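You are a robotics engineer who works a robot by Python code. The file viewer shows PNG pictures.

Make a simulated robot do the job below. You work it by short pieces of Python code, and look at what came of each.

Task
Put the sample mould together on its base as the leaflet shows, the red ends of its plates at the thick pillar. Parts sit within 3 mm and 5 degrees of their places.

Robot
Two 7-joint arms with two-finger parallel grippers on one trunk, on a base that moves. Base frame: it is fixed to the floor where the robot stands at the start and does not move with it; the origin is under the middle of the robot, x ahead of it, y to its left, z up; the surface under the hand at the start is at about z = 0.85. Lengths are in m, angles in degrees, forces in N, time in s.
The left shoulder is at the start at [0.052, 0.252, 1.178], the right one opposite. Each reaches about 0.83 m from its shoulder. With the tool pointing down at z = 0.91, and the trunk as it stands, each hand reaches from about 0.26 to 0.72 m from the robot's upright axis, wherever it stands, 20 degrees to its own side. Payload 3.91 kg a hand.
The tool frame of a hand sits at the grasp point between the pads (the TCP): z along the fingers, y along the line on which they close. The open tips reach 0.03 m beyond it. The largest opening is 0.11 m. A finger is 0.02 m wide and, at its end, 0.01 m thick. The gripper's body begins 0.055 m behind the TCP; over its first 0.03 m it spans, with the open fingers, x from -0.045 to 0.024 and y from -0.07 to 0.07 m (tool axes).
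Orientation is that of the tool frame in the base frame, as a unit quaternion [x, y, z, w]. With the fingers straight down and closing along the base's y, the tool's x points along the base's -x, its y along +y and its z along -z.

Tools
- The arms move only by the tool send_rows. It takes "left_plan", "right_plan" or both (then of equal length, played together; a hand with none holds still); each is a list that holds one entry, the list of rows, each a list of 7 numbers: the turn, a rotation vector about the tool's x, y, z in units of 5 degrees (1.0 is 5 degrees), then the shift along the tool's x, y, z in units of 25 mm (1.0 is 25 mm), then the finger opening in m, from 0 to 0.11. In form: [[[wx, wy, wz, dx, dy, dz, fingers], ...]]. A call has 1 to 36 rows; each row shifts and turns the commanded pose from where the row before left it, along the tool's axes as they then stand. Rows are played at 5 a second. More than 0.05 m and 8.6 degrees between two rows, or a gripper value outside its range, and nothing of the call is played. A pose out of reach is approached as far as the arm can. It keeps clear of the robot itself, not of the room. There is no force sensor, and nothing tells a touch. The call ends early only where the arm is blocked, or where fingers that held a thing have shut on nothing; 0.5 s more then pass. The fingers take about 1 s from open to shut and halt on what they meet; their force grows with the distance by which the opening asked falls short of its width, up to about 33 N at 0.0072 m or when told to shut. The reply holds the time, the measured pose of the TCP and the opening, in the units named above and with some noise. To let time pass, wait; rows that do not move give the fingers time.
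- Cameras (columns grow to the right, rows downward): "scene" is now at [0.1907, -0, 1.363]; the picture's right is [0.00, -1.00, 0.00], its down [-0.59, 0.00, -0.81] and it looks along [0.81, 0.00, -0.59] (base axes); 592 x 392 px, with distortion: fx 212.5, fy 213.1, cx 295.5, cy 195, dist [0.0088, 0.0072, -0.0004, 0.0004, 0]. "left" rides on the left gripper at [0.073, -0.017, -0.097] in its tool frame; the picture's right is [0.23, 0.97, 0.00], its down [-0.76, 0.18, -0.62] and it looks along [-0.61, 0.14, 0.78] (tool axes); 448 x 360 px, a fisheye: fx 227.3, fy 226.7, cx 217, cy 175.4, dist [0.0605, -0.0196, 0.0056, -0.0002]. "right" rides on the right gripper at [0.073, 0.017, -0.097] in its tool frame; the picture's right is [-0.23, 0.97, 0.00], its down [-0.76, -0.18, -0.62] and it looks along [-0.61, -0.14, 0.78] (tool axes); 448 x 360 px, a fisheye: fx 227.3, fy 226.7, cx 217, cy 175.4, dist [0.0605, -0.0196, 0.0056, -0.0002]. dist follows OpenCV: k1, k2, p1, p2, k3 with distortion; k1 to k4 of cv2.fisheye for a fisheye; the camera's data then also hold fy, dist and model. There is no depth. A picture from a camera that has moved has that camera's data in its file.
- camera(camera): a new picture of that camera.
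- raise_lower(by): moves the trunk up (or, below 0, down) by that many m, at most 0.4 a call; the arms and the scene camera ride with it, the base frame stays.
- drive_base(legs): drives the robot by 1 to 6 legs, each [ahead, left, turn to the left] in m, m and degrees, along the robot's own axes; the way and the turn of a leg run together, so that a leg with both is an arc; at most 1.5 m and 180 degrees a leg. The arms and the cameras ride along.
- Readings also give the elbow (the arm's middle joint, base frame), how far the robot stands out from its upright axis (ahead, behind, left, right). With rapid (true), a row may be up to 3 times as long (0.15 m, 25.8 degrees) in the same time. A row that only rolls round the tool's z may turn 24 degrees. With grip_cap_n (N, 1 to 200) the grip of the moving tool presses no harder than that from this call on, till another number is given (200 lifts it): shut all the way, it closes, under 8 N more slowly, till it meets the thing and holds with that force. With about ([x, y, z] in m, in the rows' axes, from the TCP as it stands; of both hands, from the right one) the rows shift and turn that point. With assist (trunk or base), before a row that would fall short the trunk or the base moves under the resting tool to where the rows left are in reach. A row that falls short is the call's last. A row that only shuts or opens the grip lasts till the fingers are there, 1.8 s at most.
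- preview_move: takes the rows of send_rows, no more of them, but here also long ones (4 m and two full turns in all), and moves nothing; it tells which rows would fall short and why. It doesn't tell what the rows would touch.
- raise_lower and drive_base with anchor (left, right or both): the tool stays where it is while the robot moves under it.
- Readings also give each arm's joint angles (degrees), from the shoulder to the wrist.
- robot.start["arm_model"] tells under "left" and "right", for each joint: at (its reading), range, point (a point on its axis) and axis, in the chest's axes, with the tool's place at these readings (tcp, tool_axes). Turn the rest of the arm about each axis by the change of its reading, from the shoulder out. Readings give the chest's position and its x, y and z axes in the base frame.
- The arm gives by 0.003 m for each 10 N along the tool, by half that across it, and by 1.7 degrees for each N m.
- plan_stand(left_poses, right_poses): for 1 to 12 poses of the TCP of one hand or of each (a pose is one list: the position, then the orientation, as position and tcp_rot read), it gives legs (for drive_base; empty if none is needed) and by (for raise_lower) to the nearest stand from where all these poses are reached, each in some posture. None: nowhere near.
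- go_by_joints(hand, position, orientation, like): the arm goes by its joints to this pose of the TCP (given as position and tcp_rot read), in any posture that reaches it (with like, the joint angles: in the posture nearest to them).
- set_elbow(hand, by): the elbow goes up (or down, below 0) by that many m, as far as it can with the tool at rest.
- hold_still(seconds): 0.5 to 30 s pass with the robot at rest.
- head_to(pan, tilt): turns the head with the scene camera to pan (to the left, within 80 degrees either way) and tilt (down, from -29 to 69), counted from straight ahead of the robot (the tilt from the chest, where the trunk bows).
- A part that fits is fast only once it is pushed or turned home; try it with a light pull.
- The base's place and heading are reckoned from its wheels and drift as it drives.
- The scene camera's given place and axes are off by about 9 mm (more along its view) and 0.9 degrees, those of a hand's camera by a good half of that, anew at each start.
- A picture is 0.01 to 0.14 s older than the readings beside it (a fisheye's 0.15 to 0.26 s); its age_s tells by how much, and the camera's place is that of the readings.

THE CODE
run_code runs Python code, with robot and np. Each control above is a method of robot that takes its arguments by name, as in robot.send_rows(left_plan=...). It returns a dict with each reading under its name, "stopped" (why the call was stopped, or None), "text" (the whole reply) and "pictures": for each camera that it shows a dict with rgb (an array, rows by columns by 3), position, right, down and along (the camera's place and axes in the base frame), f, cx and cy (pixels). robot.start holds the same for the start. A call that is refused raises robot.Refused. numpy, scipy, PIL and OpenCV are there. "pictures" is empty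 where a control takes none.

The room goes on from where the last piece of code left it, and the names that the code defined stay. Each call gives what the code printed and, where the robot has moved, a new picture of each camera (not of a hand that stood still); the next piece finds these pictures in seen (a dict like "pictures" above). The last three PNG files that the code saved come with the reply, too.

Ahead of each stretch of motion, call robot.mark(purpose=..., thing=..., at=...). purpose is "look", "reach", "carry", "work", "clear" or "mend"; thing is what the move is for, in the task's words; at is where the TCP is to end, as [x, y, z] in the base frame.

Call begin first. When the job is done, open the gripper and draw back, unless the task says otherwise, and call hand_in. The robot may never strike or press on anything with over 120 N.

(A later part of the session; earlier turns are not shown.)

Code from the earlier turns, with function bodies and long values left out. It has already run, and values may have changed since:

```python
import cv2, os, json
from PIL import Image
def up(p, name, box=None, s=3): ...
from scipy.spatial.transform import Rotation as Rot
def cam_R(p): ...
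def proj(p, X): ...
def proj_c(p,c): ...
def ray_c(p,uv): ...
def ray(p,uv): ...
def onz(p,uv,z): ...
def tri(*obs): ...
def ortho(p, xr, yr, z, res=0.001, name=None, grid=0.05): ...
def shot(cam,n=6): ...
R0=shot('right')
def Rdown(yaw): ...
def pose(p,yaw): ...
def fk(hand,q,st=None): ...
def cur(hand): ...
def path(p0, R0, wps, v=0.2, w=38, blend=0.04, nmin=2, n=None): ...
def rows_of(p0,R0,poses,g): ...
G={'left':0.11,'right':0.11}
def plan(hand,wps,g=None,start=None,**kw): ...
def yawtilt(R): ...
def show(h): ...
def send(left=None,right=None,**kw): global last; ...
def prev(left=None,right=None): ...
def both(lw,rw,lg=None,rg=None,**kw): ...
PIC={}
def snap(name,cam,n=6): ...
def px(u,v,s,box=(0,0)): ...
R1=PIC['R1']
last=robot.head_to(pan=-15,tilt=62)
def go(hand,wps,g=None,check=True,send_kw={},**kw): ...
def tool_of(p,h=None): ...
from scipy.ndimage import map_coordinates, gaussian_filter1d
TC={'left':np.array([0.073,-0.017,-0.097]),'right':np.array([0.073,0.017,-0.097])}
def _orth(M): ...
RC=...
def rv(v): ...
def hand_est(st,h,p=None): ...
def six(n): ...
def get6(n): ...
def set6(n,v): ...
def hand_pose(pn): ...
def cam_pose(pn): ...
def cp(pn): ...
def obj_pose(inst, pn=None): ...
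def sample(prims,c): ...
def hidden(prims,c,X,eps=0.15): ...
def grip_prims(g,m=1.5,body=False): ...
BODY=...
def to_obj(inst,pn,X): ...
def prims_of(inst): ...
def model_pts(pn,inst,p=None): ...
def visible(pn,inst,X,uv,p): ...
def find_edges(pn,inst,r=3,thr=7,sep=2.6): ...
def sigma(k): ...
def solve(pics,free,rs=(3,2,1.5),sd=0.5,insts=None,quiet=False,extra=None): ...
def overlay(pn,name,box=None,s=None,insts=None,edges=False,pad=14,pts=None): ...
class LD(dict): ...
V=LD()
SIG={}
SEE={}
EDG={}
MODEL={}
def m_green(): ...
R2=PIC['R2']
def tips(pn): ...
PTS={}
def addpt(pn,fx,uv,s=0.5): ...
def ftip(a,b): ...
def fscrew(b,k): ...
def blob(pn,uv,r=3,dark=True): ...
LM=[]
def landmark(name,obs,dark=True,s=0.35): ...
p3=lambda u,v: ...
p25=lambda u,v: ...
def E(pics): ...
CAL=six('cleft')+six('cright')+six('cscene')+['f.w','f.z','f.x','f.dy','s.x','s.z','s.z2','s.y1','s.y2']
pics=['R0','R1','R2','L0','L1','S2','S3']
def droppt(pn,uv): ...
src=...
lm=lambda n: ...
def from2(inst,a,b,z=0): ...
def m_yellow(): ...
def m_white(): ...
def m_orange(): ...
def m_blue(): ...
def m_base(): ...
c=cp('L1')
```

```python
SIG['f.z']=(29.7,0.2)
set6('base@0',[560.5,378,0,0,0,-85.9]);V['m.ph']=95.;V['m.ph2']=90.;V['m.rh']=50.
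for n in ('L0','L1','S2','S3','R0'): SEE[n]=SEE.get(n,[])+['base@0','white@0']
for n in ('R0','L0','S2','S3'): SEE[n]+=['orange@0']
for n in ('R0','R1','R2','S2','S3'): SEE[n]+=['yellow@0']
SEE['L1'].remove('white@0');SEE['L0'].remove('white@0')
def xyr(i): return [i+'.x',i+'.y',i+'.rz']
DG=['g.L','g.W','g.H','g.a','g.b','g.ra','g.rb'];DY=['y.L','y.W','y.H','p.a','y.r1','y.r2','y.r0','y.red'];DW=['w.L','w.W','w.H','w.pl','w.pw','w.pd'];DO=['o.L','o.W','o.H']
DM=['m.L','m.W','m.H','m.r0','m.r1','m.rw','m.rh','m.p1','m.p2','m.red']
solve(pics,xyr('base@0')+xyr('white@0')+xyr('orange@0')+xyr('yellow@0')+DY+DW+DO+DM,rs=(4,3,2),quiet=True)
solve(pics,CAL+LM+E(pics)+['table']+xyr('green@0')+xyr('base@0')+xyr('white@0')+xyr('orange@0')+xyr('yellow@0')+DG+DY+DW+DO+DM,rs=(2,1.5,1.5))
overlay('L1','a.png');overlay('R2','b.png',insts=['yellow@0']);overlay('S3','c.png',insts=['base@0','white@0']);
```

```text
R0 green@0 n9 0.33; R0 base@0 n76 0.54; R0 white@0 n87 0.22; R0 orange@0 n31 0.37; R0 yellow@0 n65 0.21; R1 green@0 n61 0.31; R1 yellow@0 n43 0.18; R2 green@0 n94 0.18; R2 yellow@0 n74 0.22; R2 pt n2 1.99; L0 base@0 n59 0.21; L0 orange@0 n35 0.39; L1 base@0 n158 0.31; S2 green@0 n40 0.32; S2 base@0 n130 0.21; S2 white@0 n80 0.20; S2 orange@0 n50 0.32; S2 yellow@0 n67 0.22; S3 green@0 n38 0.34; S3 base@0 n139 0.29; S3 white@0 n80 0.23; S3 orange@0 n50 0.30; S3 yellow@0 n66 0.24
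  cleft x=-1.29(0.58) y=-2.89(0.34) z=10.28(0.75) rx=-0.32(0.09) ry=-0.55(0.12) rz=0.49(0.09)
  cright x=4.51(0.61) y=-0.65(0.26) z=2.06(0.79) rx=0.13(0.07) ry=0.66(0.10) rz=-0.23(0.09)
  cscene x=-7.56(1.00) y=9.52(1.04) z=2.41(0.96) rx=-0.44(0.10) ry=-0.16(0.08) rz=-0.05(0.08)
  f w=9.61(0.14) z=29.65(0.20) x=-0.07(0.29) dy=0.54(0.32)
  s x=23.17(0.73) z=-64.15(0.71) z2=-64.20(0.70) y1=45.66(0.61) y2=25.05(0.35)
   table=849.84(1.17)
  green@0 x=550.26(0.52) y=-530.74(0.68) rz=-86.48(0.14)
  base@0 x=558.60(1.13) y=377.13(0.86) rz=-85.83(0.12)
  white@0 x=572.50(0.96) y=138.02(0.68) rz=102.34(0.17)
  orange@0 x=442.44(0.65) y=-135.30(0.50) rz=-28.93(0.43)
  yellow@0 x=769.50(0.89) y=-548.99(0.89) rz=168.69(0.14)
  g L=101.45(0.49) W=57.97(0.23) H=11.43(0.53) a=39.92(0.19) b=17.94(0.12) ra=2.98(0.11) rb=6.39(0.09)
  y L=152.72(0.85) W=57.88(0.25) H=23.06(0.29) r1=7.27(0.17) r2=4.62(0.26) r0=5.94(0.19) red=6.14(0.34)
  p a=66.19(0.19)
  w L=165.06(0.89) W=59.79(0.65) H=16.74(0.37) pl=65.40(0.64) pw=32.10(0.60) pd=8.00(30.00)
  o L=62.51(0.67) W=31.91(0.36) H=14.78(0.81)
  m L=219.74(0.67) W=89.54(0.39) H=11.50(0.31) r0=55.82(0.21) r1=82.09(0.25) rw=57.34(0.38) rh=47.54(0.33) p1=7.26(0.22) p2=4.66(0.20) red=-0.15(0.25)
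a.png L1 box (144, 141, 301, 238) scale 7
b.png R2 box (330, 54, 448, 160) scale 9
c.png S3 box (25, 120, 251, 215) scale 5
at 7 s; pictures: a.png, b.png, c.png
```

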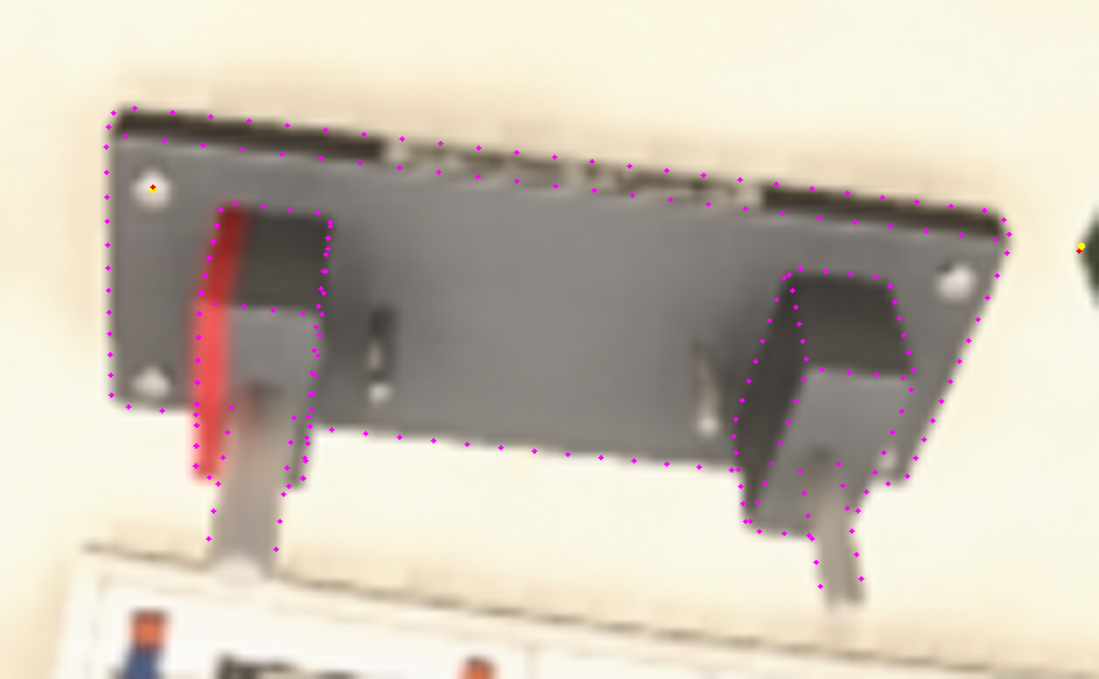

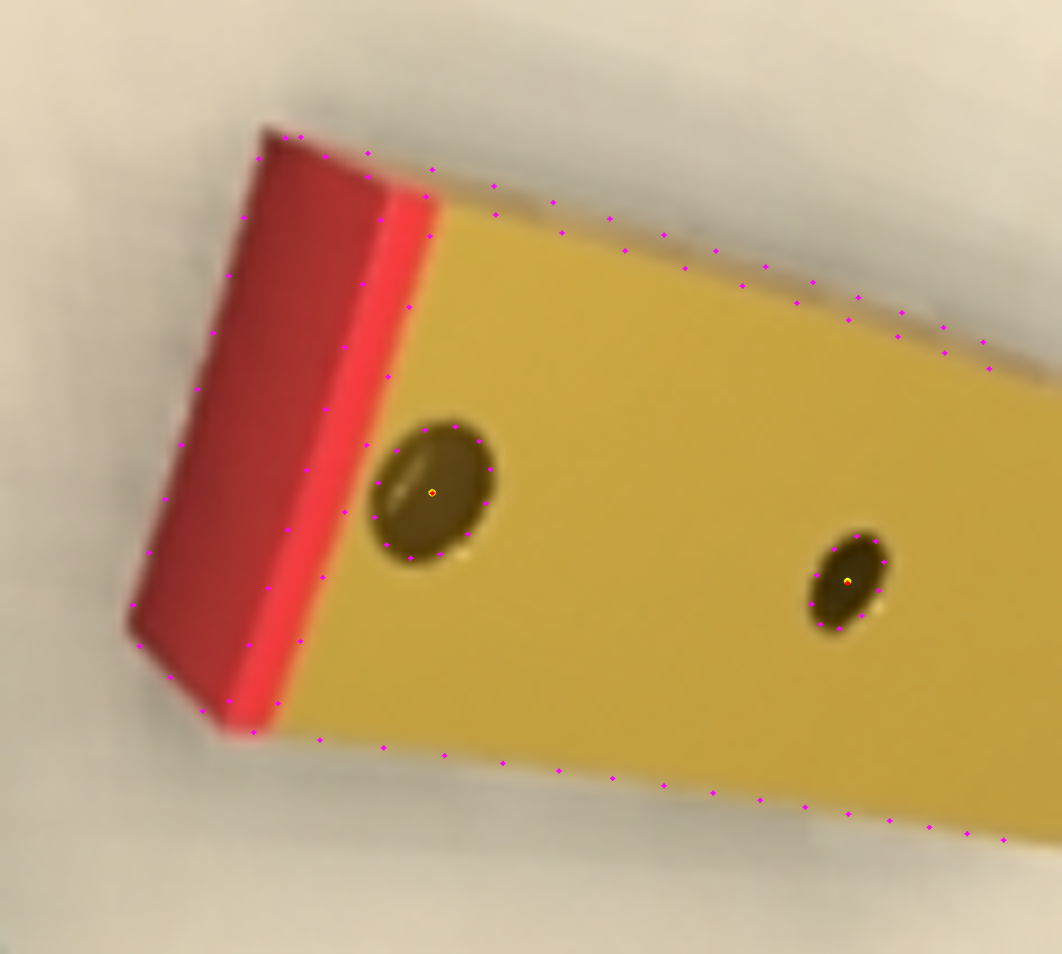

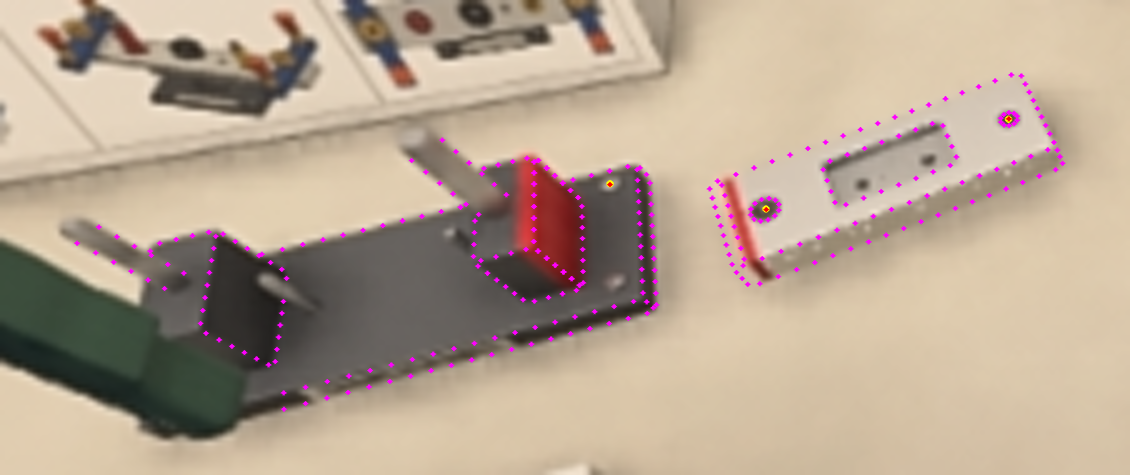

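```python
V['y.L']=164.;V['w.L']=164.;V['y.red']=5.7;V['m.red']=5.7
def m_yellow():
    L,W,H=V['y.L']/2,V['y.W']/2,V['y.H'];r=L-V['y.red']
    return [('box',(-L,-W,0),(L,W,H),(18,9,3)),('seg',(r,-W,H),(r,W,H),8),('circ',V['p.a'],0,H,V['y.r1']),('circ',-V['p.a'],0,H,V['y.r2'],10),('circ',0,0,H,V['y.r0'],10)]
def m_white():
    L,W,H=V['w.L']/2,V['w.W']/2,V['w.H'];a,b=V['w.pl']/2,V['w.pw']/2;r=L-V['y.red']
    return [('box',(-L,-W,0),(L,W,H),(18,9,3)),('seg',(r,-W,H),(r,W,H),8),('circ',V['p.a'],0,H,V['y.r1']),('circ',-V['p.a'],0,H,V['y.r2'],10),
      ('seg',(-a,-b,H),(a,-b,H),7),('seg',(-a,b,H),(a,b,H),7),('seg',(-a,-b,H),(-a,b,H),4),('seg',(a,-b,H),(a,b,H),4)]
def m_base():
    L,W,H=V['m.L']/2,V['m.W']/2,V['m.H'];a,b,w,h=V['m.r0'],V['m.r1'],V['m.rw']/2,V['m.rh'];r=b-V['m.red']
    return [('box',(-L,-W,0),(L,W,H),(24,12,2)),('box',(a,-w,H),(b,w,h),(4,8,6)),('box',(-b,-w,H),(-a,w,h),(4,8,6)),('seg',(r,-w,h),(r,w,h),8),('seg',(r,-w,H),(r,-w,h),6),('seg',(r,w,H),(r,w,h),6),
      ('cyl',V['p.a'],0,V['m.p1'],h,V['m.ph']),('cyl',-V['p.a'],0,V['m.p2'],h,V['m.ph2'])]+[('ocyl',s*V['g.a'],0,V['m.gr'],H,V['m.gh']) for s in (-1,1)]
MODEL.update(yellow=m_yellow,white=m_white,base=m_base)
DW.remove('w.pd')
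ALL0=['table']+xyr('green@0')+xyr('base@0')+xyr('white@0')+xyr('orange@0')+xyr('yellow@0')+DG+DY+DW+DO+DM
solve(pics,CAL+LM+E(pics)+ALL0,rs=(2,1.5),quiet=True)
EST={}
def cur(h):
    if h in EST and EST[h][0]==last['time']: return EST[h][1].copy(),Rot.from_matrix(EST[h][2])
    p=last['pictures'].get(h)
    if p is not None: p=dict(p,cam=h)
    t,R=hand_est(last,h,p);return t,Rot.from_matrix(R)
def use(pn): EST[PIC[pn]['cam']]=(PIC[pn]['st']['time'],*hand_pose(pn))
use('R2');print(cur('right')[0],get6('green@0'),V['table'])
g=get6('green@0');T=[g[0]/1000,g[1]/1000,0.8828]
robot.mark(purpose="reach",thing="green plate",at=T)
go('right',[([T[0],T[1],0.92],Rdown(g[5])),(T,Rdown(g[5]))],g=0.075,v=0.08)
snap('R3','right');SEE['R3']=['green@0']
solve(['R3'],E(['R3']));print(hand_pose('R3')[0]-T)
overlay('R3','a.png',(60,0,400,270),pts=tips('R3'));
```

```text
[ 0.5612 -0.5353  0.9497] [ 550.2753 -530.5242    0.        0.        0.      -86.4669] 850.1068307741333
7 rows: every row is in reach
t 8.8 stopped None ["right joints allow a turn about the tool's z of: [280.0, -80.0]"] chest [0.0323, 0.0013, 1.1856] base [-0.0028, 0.0017, -0.3]
right [ 0.552  -0.5314  0.891 ] (np.float64(-86.36), array([1.33, 0.1 ])) grip 0.0747 q [-47.9, 133.4, 25.4, 62.2, -48.2, 55.3, -99.2] elbow [0.2842, -0.4859, 1.2323]
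R3 green@0 n2 0.46
  eR3 x=0.02(0.36) y=0.00(0.60) z=-0.01(0.57) rx=-0.00(0.07) ry=-0.00(0.07) rz=-0.00(0.07)
[ 0.002  -0.0008  0.0085]
a.png R3 box (60, 0, 400, 270) scale 3
at 9 s; pictures: scene, right, a.png
```

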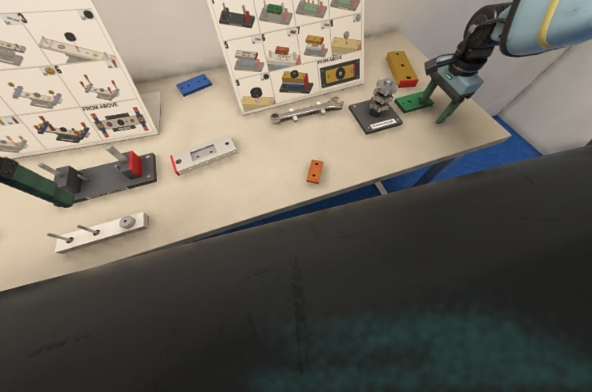

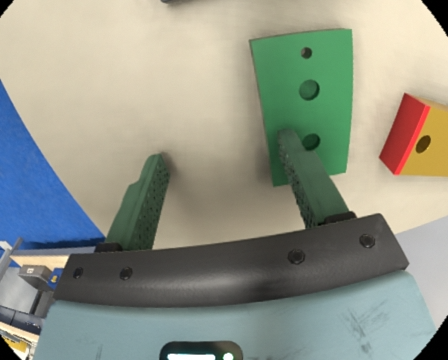

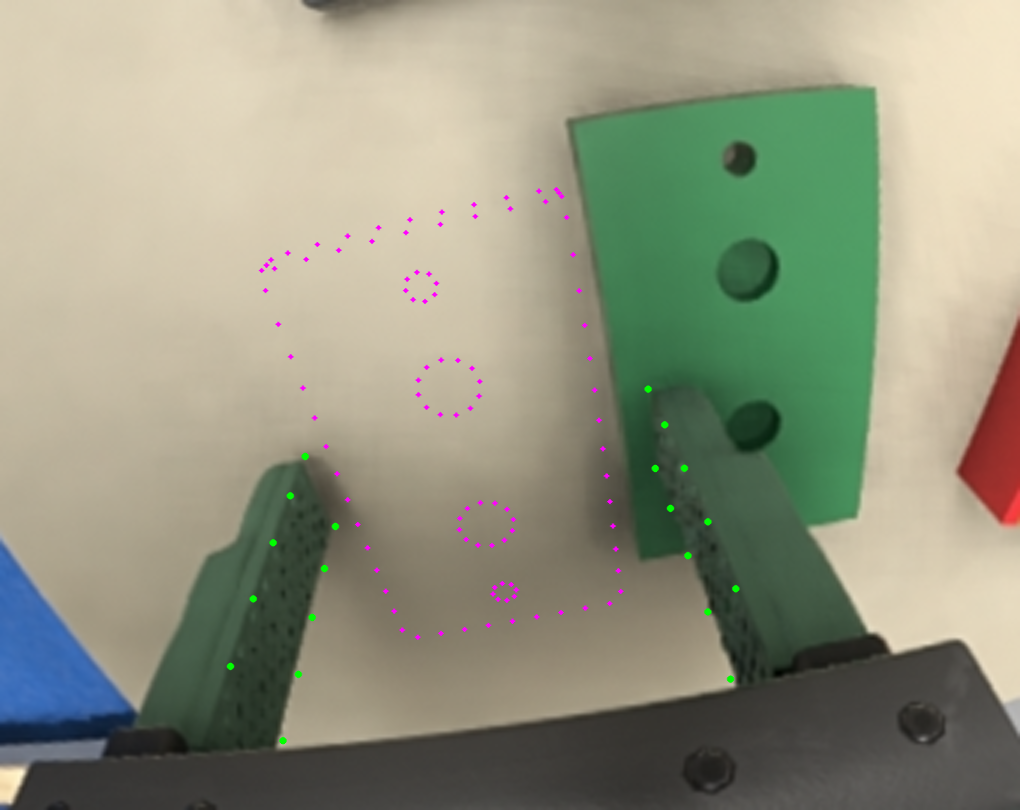

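```python
c=cp('R3');h=onz(c,[px(739,158,3,(60,0)),px(748,269,3,(60,0)),px(754,425,3,(60,0))],0.8615);print(h)
p0,_=cur('right')
robot.mark(purpose="mend",thing="green plate",at=[0.5503,-0.5305,0.912])
# rows from the last aim, straight up along the tool
rows=[[0,0,0,0,0,-d/0.025,0.075] for d in (0.005,0.010,0.009,0.004)]
send(right=rows)
snap('R4','right');snap('S5','scene')
d=(h[2]-h[0]);d/=np.linalg.norm(d);from2('green@1',h[0]*1000,h[0]*1000+80*d)
SEE['R3']=['green@1','yellow@0'];SEE['R4']=['green@1','yellow@0']
solve(['R3','R4'],E(['R3','R4'])+xyr('green@1'),rs=(5,3,2,1.5))
overlay('R4','a.png',(60,0,448,270));print(hand_pose('R3')[0],hand_pose('R4')[0])
up(PIC['S5'],'b.png',(350,0,520,150),7);up(PIC['S5'],'c.png',None,2.5)
```

```text
[[ 0.6093 -0.4737  0.8615]
 [ 0.611  -0.4956  0.8615]
 [ 0.6139 -0.5315  0.8615]]
t 10.0 stopped None ["right joints allow a turn about the tool's z of: [280.0, -80.0]"] chest [0.0337, -0.0003, 1.1845] base [-0.0027, 0.0017, -0.3]
right [ 0.5497 -0.5327  0.9117] (np.float64(-86.4), array([ 0.22, -0.06])) grip 0.0752 q [-44.1, 133.1, 24.2, 63.7, -48.8, 58.2, -98.5] elbow [0.2814, -0.49, 1.2493]
green@1 [ 612.4924 -513.6161    0.        0.        0.      -85.4743] 79.99999999999997
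R3 green@1 n51 0.42; R3 yellow@0 n48 0.31; R4 green@1 n51 0.32; R4 yellow@0 n53 0.27
  eR3 x=0.28(0.20) y=-0.01(0.21) z=-1.37(0.24) rx=0.01(0.07) ry=0.09(0.06) rz=0.04(0.06)
  eR4 x=0.17(0.21) y=-0.04(0.22) z=-0.74(0.27) rx=0.01(0.07) ry=-0.01(0.06) rz=-0.04(0.06)
  green@1 x=611.97(0.13) y=-513.18(0.15) rz=-85.76(0.12)
a.png R4 box (60, 0, 448, 270) scale 3
[ 0.5525 -0.5313  0.8899] [ 0.5498 -0.5326  0.9107]
at 10 s; pictures: scene, right, a.png, b.png, c.png
```

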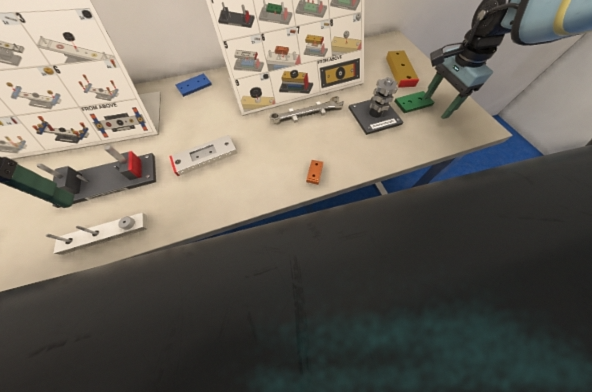

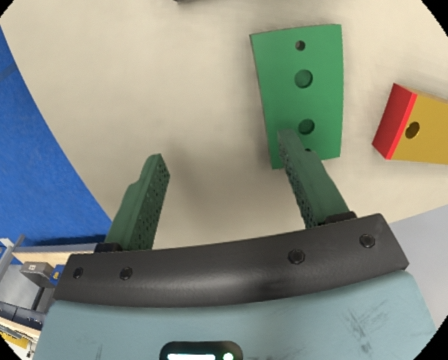

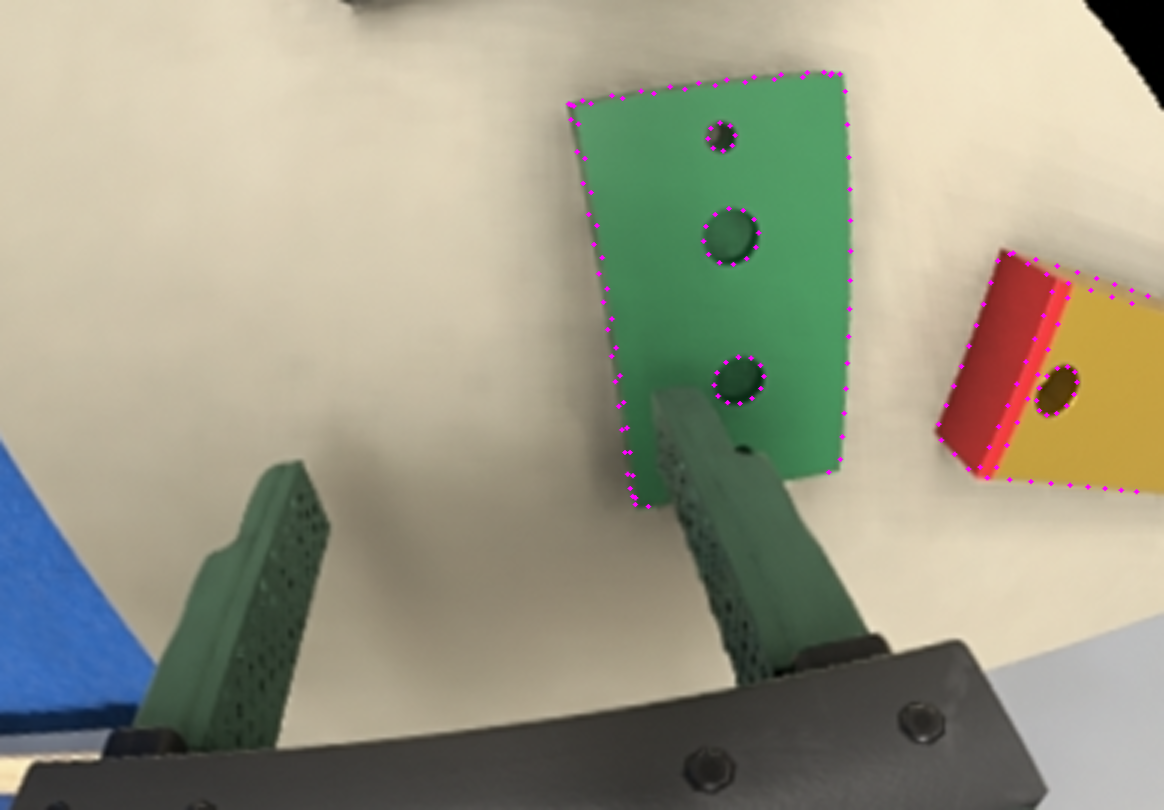

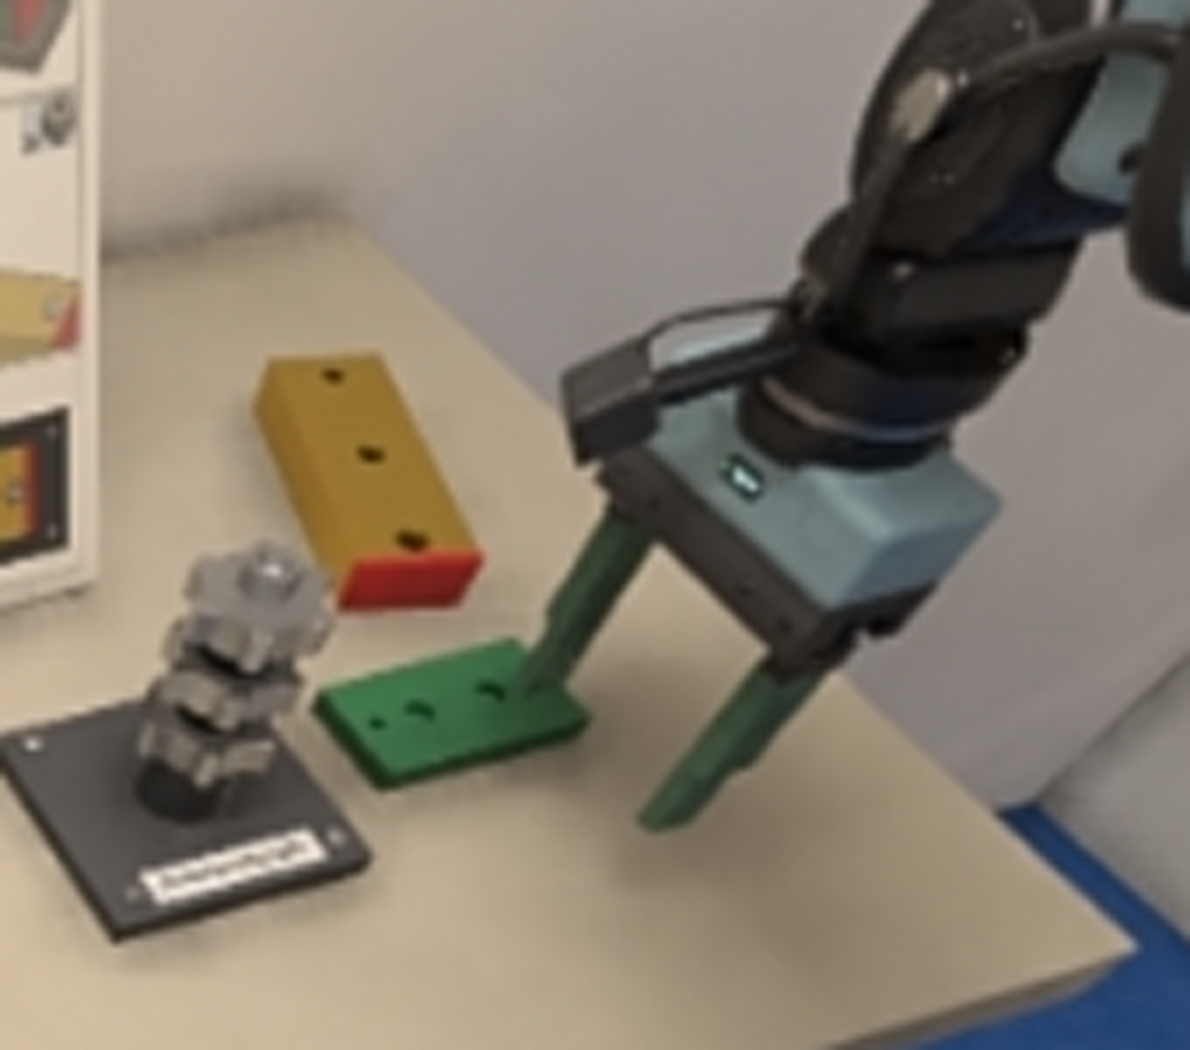

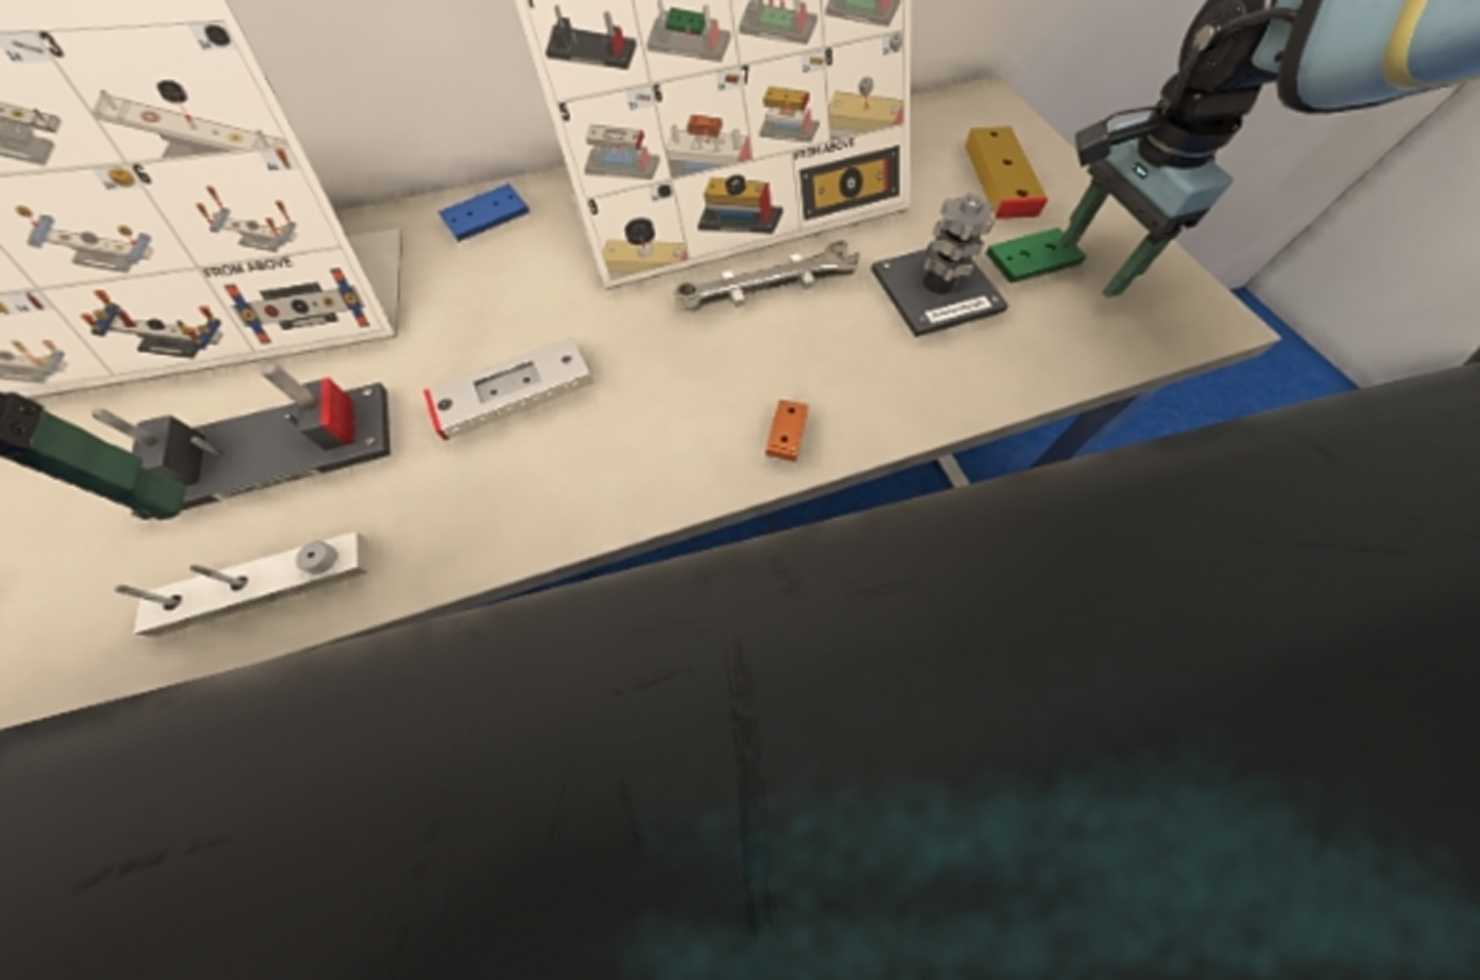

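```python
def comp(C,a,b):
    # C after the relative move a -> b
    return C[0]+C[1].apply(a[1].inv().apply(np.array(b[0])-a[0])), C[1]*a[1].inv()*b[1]
C1=(np.array([0.48,-0.46,1.08]),Rdown(-40));t,R=tool_of(PIC['R1'])
C2=comp(C1,(t,Rot.from_matrix(R)),([0.560,-0.537,0.95],Rdown(-86.6)));t,R=hand_pose('R2')
C3=comp(C2,(t,Rot.from_matrix(R)),(T,Rdown(get6('green@0')[5])));C4=(C3[0]+C3[1].apply([0,0,-0.028]),C3[1])
for n,C in (('R1',C1),('R2',C2),('R3',C3),('R4',C4)):
    t,R=hand_pose(n);print(n,(t-C[0])*1000,yawtilt(C[1]),yawtilt(Rot.from_matrix(R)))
t,R=tool_of(PIC['L0'])
CMD={'right':C4,'left':(np.array([0.37,0.33,1.07]),Rdown(0))}
def apply_rows(C,rows):
    p,R=C
    for r in rows: p=p+R.apply(np.array(r[3:6])*0.025);R=R*Rot.from_rotvec(np.radians(np.array(r[:3])*5))
    return p,R
def send(left=None,right=None,**kw):
    global last
    a={}
    if left is not None:a['left_plan']=[left]
    if right is not None:a['right_plan']=[right]
    r=robot.send_rows(**a,**kw);last=r
    extra=[l for l in r['text'].split('\n') if l.split(':')[0] not in robot.start]
    print('t',r['time'],'stopped',r['stopped'],extra,'chest',r['chest position'],'base',r['robot x, y, heading'])
    for h,x in (('left',left),('right',right)):
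        if x is not None:
            G[h]=x[-1][6];show(h);CMD[h]=apply_rows(CMD[h],x);p,R=cur(h);print('   est',p,yawtilt(R),'est-cmd mm',((p-CMD[h][0])*1000).round(1),'cmd',yawtilt(CMD[h][1]))
    return r
def plan(hand,wps,g=None,start=None,**kw):
    p0,R0=start or CMD[hand];ps=path(p0,R0,wps,**kw)
    if g is None: gs=G[hand]
    else: gs=list(np.interp(np.arange(1,len(ps)+1),[0,max(1,len(ps)*0.6)],[G[hand],g]))
    return rows_of(p0,R0,ps,gs)
g=get6('green@1');T=[g[0]/1000,g[1]/1000,0.8825]
robot.mark(purpose="mend",thing="green plate",at=T)
go('right',[([T[0],T[1],0.908],Rdown(g[5])),([T[0],T[1],0.898],Rdown(g[5]))],v=0.1,blend=0.01)
snap('R5','right');SEE['R5']=['green@1','yellow@0']
solve(['R5'],E(['R5']));print(hand_pose('R5')[0]-CMD['right'][0])
overlay('R5','a.png',(60,0,448,270));
```

```text
R1 [-1.455   0.9414  1.6022] (np.float64(-40.0), array([0., 0.])) (np.float64(-39.88), array([0.05, 0.18]))
R2 [0.4145 2.4168 1.5851] (np.float64(-86.61), array([-0.15, -0.07])) (np.float64(-86.49), array([-0.17,  0.13]))
R3 [2.5919 1.8237 8.7481] (np.float64(-86.59), array([ 0.03, -0.19])) (np.float64(-86.39), array([1.24, 0.13]))
R4 [-0.1261  0.4347  1.5376] (np.float64(-86.59), array([ 0.03, -0.19])) (np.float64(-86.42), array([ 0.19, -0.05]))
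7 rows: every row is in reach
t 11.8 stopped None ["right joints allow a turn about the tool's z of: [280.0, -70.0]"] chest [0.0338, -0.0002, 1.1846] base [-0.0027, 0.0017, -0.3]
right [ 0.6129 -0.5122  0.8993] (np.float64(-85.95), array([0.09, 0.04])) grip 0.0752 q [-58.9, 144.2, 31.9, 39.0, -40.7, 66.0, -105.8] elbow [0.332, -0.4342, 1.1975]
   est [ 0.6129 -0.5122  0.8993] (np.float64(-85.95), array([0.09, 0.04])) est-cmd mm [0.9 1.  1.3] cmd (np.float64(-85.76), array([-0., -0.]))
R5 green@1 n93 0.19; R5 yellow@0 n68 0.34
  eR5 x=0.15(0.07) y=-0.32(0.08) z=2.00(0.13) rx=0.02(0.07) ry=-0.05(0.05) rz=-0.05(0.04)
[0.001  0.0006 0.0036]
a.png R5 box (60, 0, 448, 270) scale 3
at 12 s; pictures: scene, right, a.png
```

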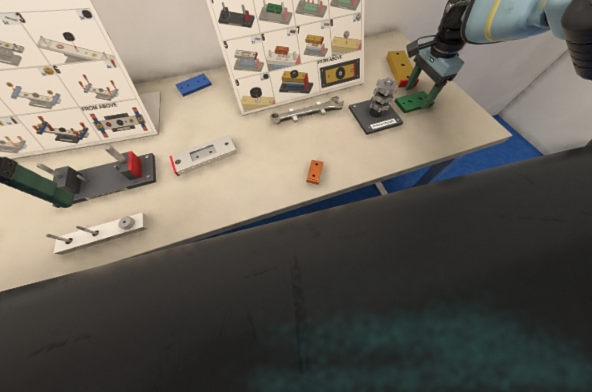

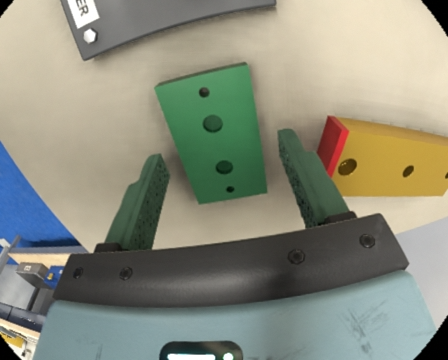

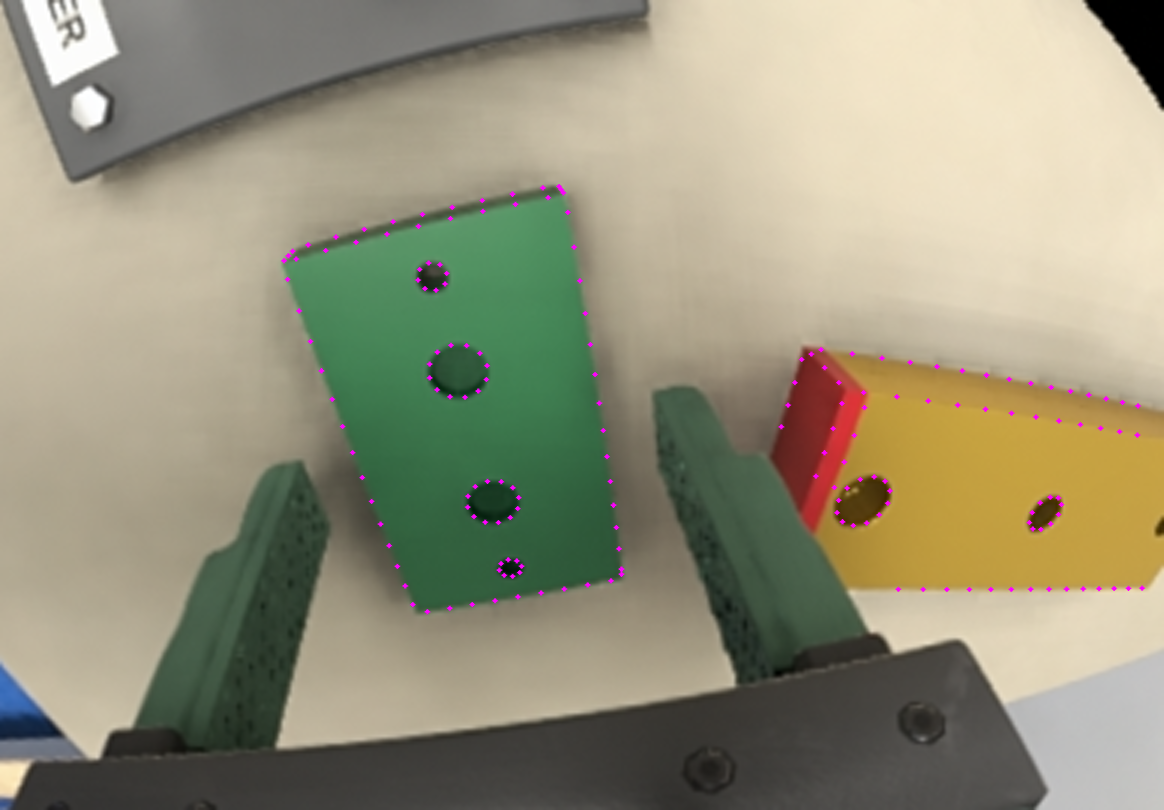

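```python
src=open('fit.py').read()
src=src.replace("cy=p['cy']+V.get('k'+h+'.cy',0));return p","cy=p['cy']+V.get('k'+h+'.cy',0));d=np.array(p['dist'],float);d[0]+=V.get('k'+h+'.k',0)/100;p['dist']=d;return p").replace("{'f':0.3,'a':0.1,'cx':1,'cy':1}","{'f':0.5,'a':0.15,'cx':1.5,'cy':1.5,'k':0.5}")
open('fit.py','w').write(src);exec(src)
def KK(h): return ['k%s.%s'%(h,k) for k in ('f','a','cx','cy','k')]
pics=['R0','R1','R2','R3','R4','R5','L0','L1','S2','S3']
V0=dict(V)
solve(pics,CAL+LM+E(pics)+ALL0+xyr('green@1'),rs=(2,1.5))
for n in pics: print(n,get6('e'+n).round(2))
solve(pics,CAL+LM+E(pics)+ALL0+xyr('green@1')+KK('right')+KK('left')+KK('scene'),rs=(2,1.5))
for n in pics: print(n,get6('e'+n).round(2))
```

```text
R0 green@0 n9 0.37; R0 base@0 n47 0.24; R0 white@0 n88 0.18; R0 orange@0 n31 0.37; R0 yellow@0 n72 0.28; R1 green@0 n62 0.34; R1 yellow@0 n43 0.23; R2 green@0 n94 0.19; R2 yellow@0 n73 0.16; R2 pt n2 1.95; R3 green@1 n47 0.40; R3 yellow@0 n47 0.19; R4 green@1 n51 0.25; R4 yellow@0 n53 0.15; R5 green@1 n93 0.14; R5 yellow@0 n66 0.21; L0 base@0 n40 0.24; L0 orange@0 n35 0.40; L1 base@0 n151 0.27; S2 green@0 n40 0.35; S2 base@0 n97 0.21; S2 white@0 n80 0.16; S2 orange@0 n50 0.33; S2 yellow@0 n71 0.20; S3 green@0 n38 0.36; S3 base@0 n132 0.30; S3 white@0 n78 0.22; S3 orange@0 n50 0.31; S3 yellow@0 n69 0.23
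  cleft x=-1.10(0.52) y=-2.93(0.34) z=10.02(0.72) rx=-0.31(0.09) ry=-0.57(0.11) rz=0.50(0.09)
  cright x=4.74(0.53) y=-0.61(0.24) z=1.74(0.75) rx=0.14(0.06) ry=0.66(0.08) rz=-0.25(0.08)
  cscene x=-7.41(1.00) y=9.91(0.99) z=2.33(0.91) rx=-0.39(0.10) ry=-0.18(0.08) rz=-0.04(0.07)
  f w=9.63(0.14) z=29.66(0.20) x=-0.07(0.28) dy=0.66(0.30)
  s x=23.20(0.71) z=-64.35(0.69) z2=-64.40(0.68) y1=45.80(0.59) y2=25.12(0.34)
   table=850.84(0.99)
  green@0 x=550.03(0.33) y=-530.22(0.57) rz=-86.43(0.14)
  base@0 x=558.03(1.09) y=376.70(0.81) rz=-85.80(0.12)
  white@0 x=571.59(0.91) y=137.76(0.65) rz=102.32(0.17)
  orange@0 x=441.95(0.58) y=-135.06(0.48) rz=-28.91(0.43)
  yellow@0 x=768.33(0.56) y=-548.01(0.75) rz=168.69(0.11)
  g L=101.73(0.31) W=57.92(0.18) H=10.85(0.33) a=39.86(0.13) b=17.93(0.07) ra=3.12(0.06) rb=6.39(0.04)
  y L=164.11(0.46) W=57.76(0.18) H=23.19(0.15) r1=7.62(0.08) r2=4.64(0.25) r0=5.96(0.14) red=6.09(0.16)
  p a=66.09(0.17)
  w L=164.14(0.73) W=59.43(0.65) H=17.00(0.37) pl=65.36(0.63) pw=32.24(0.60)
  o L=62.42(0.67) W=31.80(0.36) H=14.79(0.80)
  m L=219.08(0.65) W=89.45(0.40) H=11.39(0.32) r0=55.67(0.21) r1=81.92(0.24) rw=57.24(0.42) rh=47.27(0.35) p1=7.24(0.23) p2=4.64(0.20) red=6.86(0.39)
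  green@1 x=611.95(0.35) y=-513.10(0.57) rz=-85.69(0.12)
R0 [ 0.29  0.44 -0.14  0.   -0.02 -0.02]
R1 [-0.47  0.44 -0.18 -0.    0.05  0.11]
R2 [-0.02 -0.34  0.29 -0.01 -0.04 -0.06]
R3 [ 0.21 -0.   -1.29  0.    0.09  0.06]
R4 [ 0.15 -0.09 -0.72 -0.    0.   -0.03]
R5 [ 0.05 -0.29  1.98 -0.01 -0.06 -0.04]
L0 [-0.    0.3   0.62  0.03 -0.04  0.02]
L1 [-0.2  -0.44 -0.4  -0.02  0.03 -0.03]
S2 [-0.27 -0.03 -0.14 -0.02  0.03 -0.01]
S3 [ 0.27  0.01 -0.01  0.01 -0.03 -0.  ]
R0 green@0 n9 0.30; R0 base@0 n46 0.21; R0 white@0 n88 0.18; R0 orange@0 n31 0.35; R0 yellow@0 n69 0.22; R1 green@0 n62 0.33; R1 yellow@0 n43 0.22; R2 green@0 n94 0.19; R2 yellow@0 n73 0.17; R2 pt n2 1.94; R3 green@1 n47 0.42; R3 yellow@0 n47 0.19; R4 green@1 n51 0.26; R4 yellow@0 n53 0.14; R5 green@1 n93 0.15; R5 yellow@0 n65 0.21; L0 base@0 n41 0.30; L0 orange@0 n35 0.43; L1 base@0 n150 0.28; S2 green@0 n40 0.35; S2 base@0 n88 0.17; S2 white@0 n77 0.15; S2 orange@0 n49 0.36; S2 yellow@0 n71 0.19; S3 green@0 n38 0.36; S3 base@0 n132 0.32; S3 white@0 n78 0.22; S3 orange@0 n50 0.32; S3 yellow@0 n69 0.23
  cleft x=-1.11(0.68) y=-2.88(0.36) z=10.06(0.86) rx=-0.26(0.21) ry=-0.21(0.26) rz=0.46(0.17)
  cright x=4.72(0.72) y=-0.80(0.27) z=1.63(0.91) rx=0.27(0.18) ry=0.58(0.17) rz=-0.15(0.15)
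  cscene x=-8.44(1.68) y=8.95(1.58) z=2.34(2.10) rx=-0.38(0.13) ry=-0.22(0.10) rz=-0.06(0.08)
  f w=9.64(0.14) z=29.65(0.20) x=-0.03(0.29) dy=0.69(0.33)
  s x=23.36(0.75) z=-64.46(0.77) z2=-64.51(0.77) y1=45.61(0.62) y2=25.03(0.36)
   table=850.73(1.06)
  green@0 x=550.07(0.34) y=-530.05(0.63) rz=-86.39(0.15)
  base@0 x=558.03(1.14) y=376.91(0.90) rz=-85.78(0.12)
  white@0 x=571.45(0.94) y=137.91(0.73) rz=102.31(0.18)
  orange@0 x=441.82(0.65) y=-134.96(0.55) rz=-28.95(0.44)
  yellow@0 x=768.34(0.61) y=-547.93(0.81) rz=168.70(0.12)
  g L=101.66(0.34) W=57.93(0.20) H=10.93(0.35) a=39.85(0.15) b=17.93(0.08) ra=3.12(0.05) rb=6.39(0.04)
  y L=163.97(0.49) W=57.65(0.20) H=23.16(0.16) r1=7.62(0.09) r2=4.68(0.25) r0=5.95(0.14) red=6.08(0.16)
  p a=66.05(0.19)
  w L=164.07(0.85) W=59.27(0.65) H=17.10(0.37) pl=65.39(0.63) pw=32.22(0.61)
  o L=61.79(0.70) W=31.74(0.37) H=15.47(0.85)
  m L=219.52(0.73) W=89.49(0.43) H=11.32(0.33) r0=55.70(0.23) r1=81.94(0.27) rw=57.19(0.44) rh=47.26(0.37) p1=7.22(0.23) p2=4.63(0.20) red=6.91(0.40)
  green@1 x=611.99(0.36) y=-512.98(0.64) rz=-85.66(0.13)
  kright f=-0.09(0.20) a=0.00(0.12) cx=-0.85(0.93) cy=0.62(0.68) k=0.29(0.18)
  kleft f=-0.14(0.25) a=-0.00(0.14) cx=0.20(1.09) cy=-1.39(1.02) k=0.12(0.41)
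  kscene f=-0.03(0.31) a=-0.00(0.13) cx=-0.56(0.51) cy=-0.36(0.67) k=0.09(0.13)
R0 [ 0.22  0.18  0.21  0.   -0.03 -0.01]
R1 [-0.43  0.22 -0.28 -0.01  0.06  0.09]
R2 [-0.08 -0.26  0.3  -0.   -0.05 -0.05]
R3 [ 0.21  0.12 -1.25  0.01  0.09  0.06]
R4 [ 0.13  0.01 -0.68  0.    0.   -0.03]
R5 [ 0.05 -0.27  1.9  -0.01 -0.06 -0.04]
L0 [ 0.09  0.37  0.39  0.03 -0.04  0.02]
L1 [-0.19 -0.37 -0.43 -0.02  0.03 -0.03]
S2 [-0.31 -0.1  -0.07 -0.    0.03 -0.01]
S3 [ 0.3   0.09 -0.09 -0.   -0.03  0.01]
at 12 s; pictures: none, as the robot has not moved
```

```python
for h in('left','right','scene'):
    for k in KK(h): V[k]=0.
solve(pics,CAL+LM+E(pics)+ALL0+xyr('green@1'),rs=(2,1.5),quiet=True)
snap('R5b','right');SEE['R5b']=SEE['R5'];solve(['R5b'],E(['R5b']));print(PIC['R5b']['position'],PIC['R5']['position'],last['pictures']['right']['position'] if 'right' in last['pictures'] else None,PIC['R5b']['age_s'])
print(hand_pose('R5b')[0],hand_pose('R5')[0])
for n in ('R1','R2','R3','R4','R5','R5b'):
    p=PIC[n];t,R=hand_pose(n);print(n,'fk',((fk('right',p['st']['right_joint angles'],p['st'])[0]-t)*1000).round(1),'read',((tool_of(p)[0]-t)*1000).round(1),'cam',((p['position']-R@TC['right']-t)*1000).round(1))
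```

```text
R5b green@1 n93 0.14; R5b yellow@0 n65 0.20
  eR5b x=0.04(0.07) y=-0.29(0.08) z=1.97(0.13) rx=-0.00(0.06) ry=-0.06(0.05) rz=-0.04(0.04)
[ 0.6246 -0.4385  0.9975] [ 0.6246 -0.4385  0.9975] None 0.246
[ 0.6129 -0.5125  0.9016] [ 0.6129 -0.5125  0.9016]
R1 fk [ 0.1 -0.4 -0.6] read [ 0.4 -0.6  0.2] cam [ 1.2 -0.1  1.5]
R2 fk [ 0.2  0.4 -0.7] read [-0.8  0.2 -0.5] cam [1.  0.4 0.7]
R3 fk [-0.2  0.3  0.7] read [-0.7 -0.4  1.2] cam [0.4 0.1 2.4]
R4 fk [ 0.1 -0.   0.6] read [-0.2 -0.1  1.2] cam [-0.4  0.5  0.2]
R5 fk [-0.4  0.7 -1.9] read [ 0.3 -0.1 -2.7] cam [ 0.   0.1 -1.2]
R5b fk [-0.3  0.7 -1.9] read [ 0.3 -0.1 -2.7] cam [ 0.   0.1 -1.2]
at 12 s; pictures: none, as the robot has not moved
```

```python
CMD['right']=(CMD['right'][0]+[0,0.001,0.0015],CMD['right'][1])
def still(g,n=1): return [[0,0,0,0,0,0,float(g)] for i in range(n)]
def go(hand,wps,g=None,check=True,send_kw={},tail=1,**kw):
    rows=plan(hand,wps,g=g,**kw);rows+=still(rows[-1][6],tail)
    if check:
        t=prev(**{hand:rows})
        if t!='every row is in reach': raise RuntimeError('not in reach')
    return send(**{hand:rows},**send_kw)
g=get6('green@1');T=[g[0]/1000-0.0005,g[1]/1000,0.8828]
robot.mark(purpose="reach",thing="green plate",at=T)
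go('right',[(T,Rdown(g[5]))],v=0.06)
snap('R6','right');SEE['R6']=['green@1','yellow@0']
solve(['R6'],E(['R6']));print(hand_pose('R6')[0]-CMD['right'][0])
overlay('R6','a.png',(60,0,448,270));
```

```text
4 rows: every row is in reach
t 12.8 stopped None ["right joints allow a turn about the tool's z of: [280.0, -70.0]"] chest [0.0336, -0.0003, 1.1846] base [-0.0027, 0.0017, -0.3]
right [ 0.6127 -0.5146  0.8824] (np.float64(-85.95), array([0.11, 0.03])) grip 0.0752 q [-61.9, 144.8, 32.6, 36.4, -39.9, 65.3, -107.0] elbow [0.3343, -0.4302, 1.1794]
   est [ 0.6127 -0.5146  0.8824] (np.float64(-85.95), array([0.11, 0.03])) est-cmd mm [ 1.3 -1.6 -0.4] cmd (np.float64(-85.69), array([0., 0.]))
R6 green@1 n94 0.19; R6 yellow@0 n51 0.29
  eR6 x=-0.03(0.05) y=1.12(0.06) z=0.89(0.11) rx=0.01(0.06) ry=-0.02(0.05) rz=-0.01(0.04)
[ 0.0015 -0.0003  0.0007]
a.png R6 box (60, 0, 448, 270) scale 3
at 13 s; pictures: scene, right, a.png
```

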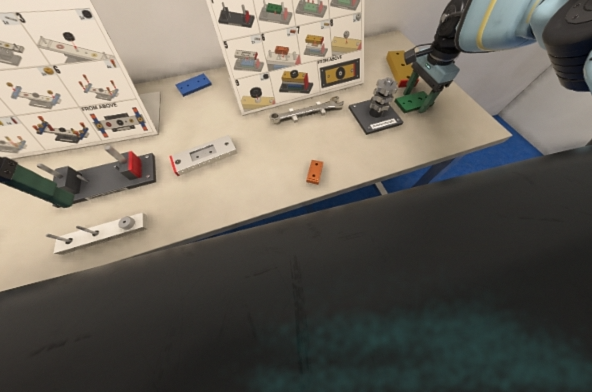

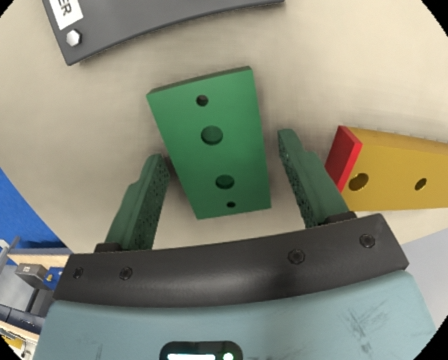

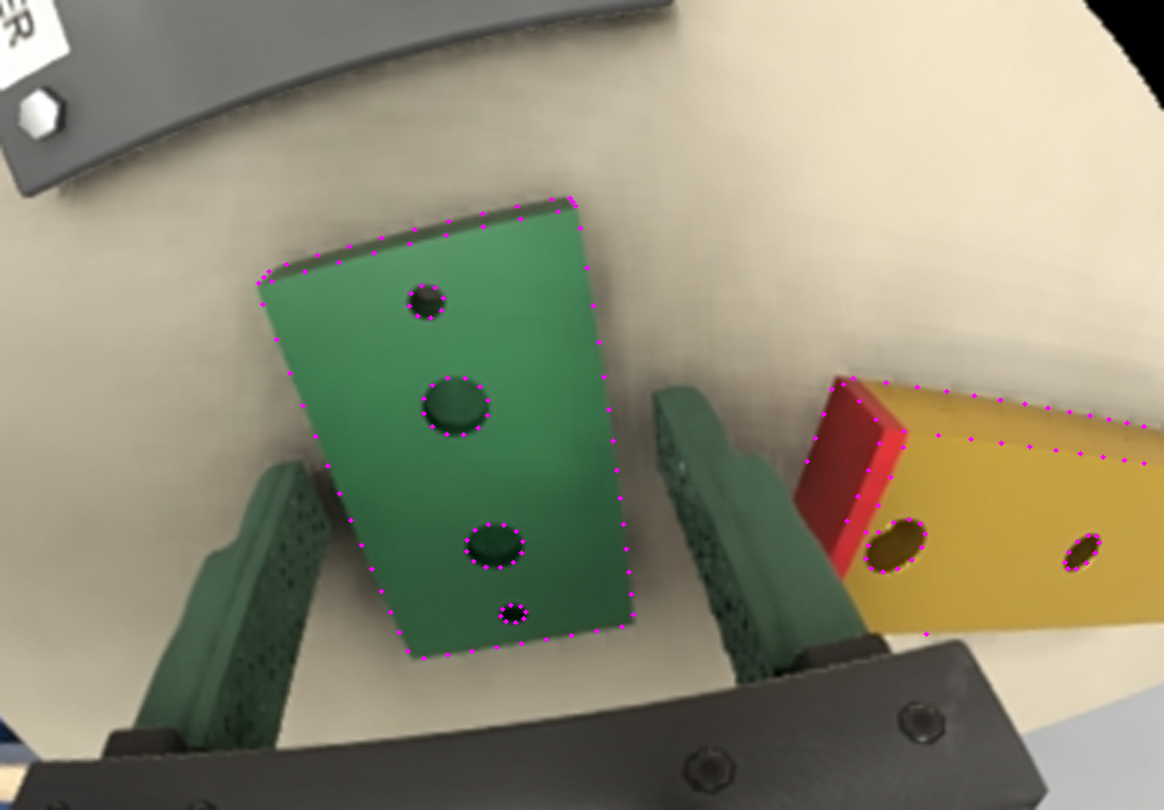

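```python
send(right=still(0.0))
snap('R7','right');SEE['R7']=['green#0','yellow@0']
def to_hand(src,dst,pn):
    t,R=obj_pose(src,pn);th,Rh=hand_pose(pn);F=np.diag([-1.,1,-1]);tt=F@Rh.T@(t-th);RR=F@Rh.T@R
    rz=np.degrees(np.arctan2(RR[1,0],RR[0,0]));w=np.degrees(Rot.from_matrix(rv([0,0,-rz])@RR).as_rotvec());set6(dst,[*(tt*1000),w[0],w[1],rz])
to_hand('green@1','green#0','R6');print(get6('green#0'))
solve(['R7'],E(['R7'])+six('green#0'),rs=(4,2,1.5))
overlay('R7','a.png',(100,40,340,260));
```

```text
t 13.8 stopped None ["right joints allow a turn about the tool's z of: [280.0, -70.0]"] chest [0.0337, -0.0003, 1.1845] base [-0.0027, 0.0017, -0.3]
right [ 0.6131 -0.5144  0.8821] (np.float64(-85.8), array([ 0.13, -0.01])) grip 0.0579 q [-62.0, 144.9, 32.6, 36.2, -39.8, 65.4, -107.2] elbow [0.3365, -0.4282, 1.1748]
   est [ 0.6131 -0.5144  0.8821] (np.float64(-85.8), array([ 0.13, -0.01])) est-cmd mm [ 1.6 -1.3 -0.7] cmd (np.float64(-85.69), array([0., 0.]))
[ -0.3972  -0.9978 -32.6716  -0.1246   0.0493   0.2734]
R7 green#0 n88 0.19; R7 yellow@0 n58 0.25
  eR7 x=-0.13(0.19) y=1.07(0.23) z=-0.29(0.28) rx=0.00(0.07) ry=0.00(0.06) rz=0.05(0.06)
  green#0 x=0.28(0.12) y=-0.06(0.10) z=-31.52(0.20) rx=-0.03(0.44) ry=-0.03(0.19) rz=0.24(0.10)
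a.png R7 box (100, 40, 340, 260) scale 4
at 14 s; pictures: scene, right, a.png
```

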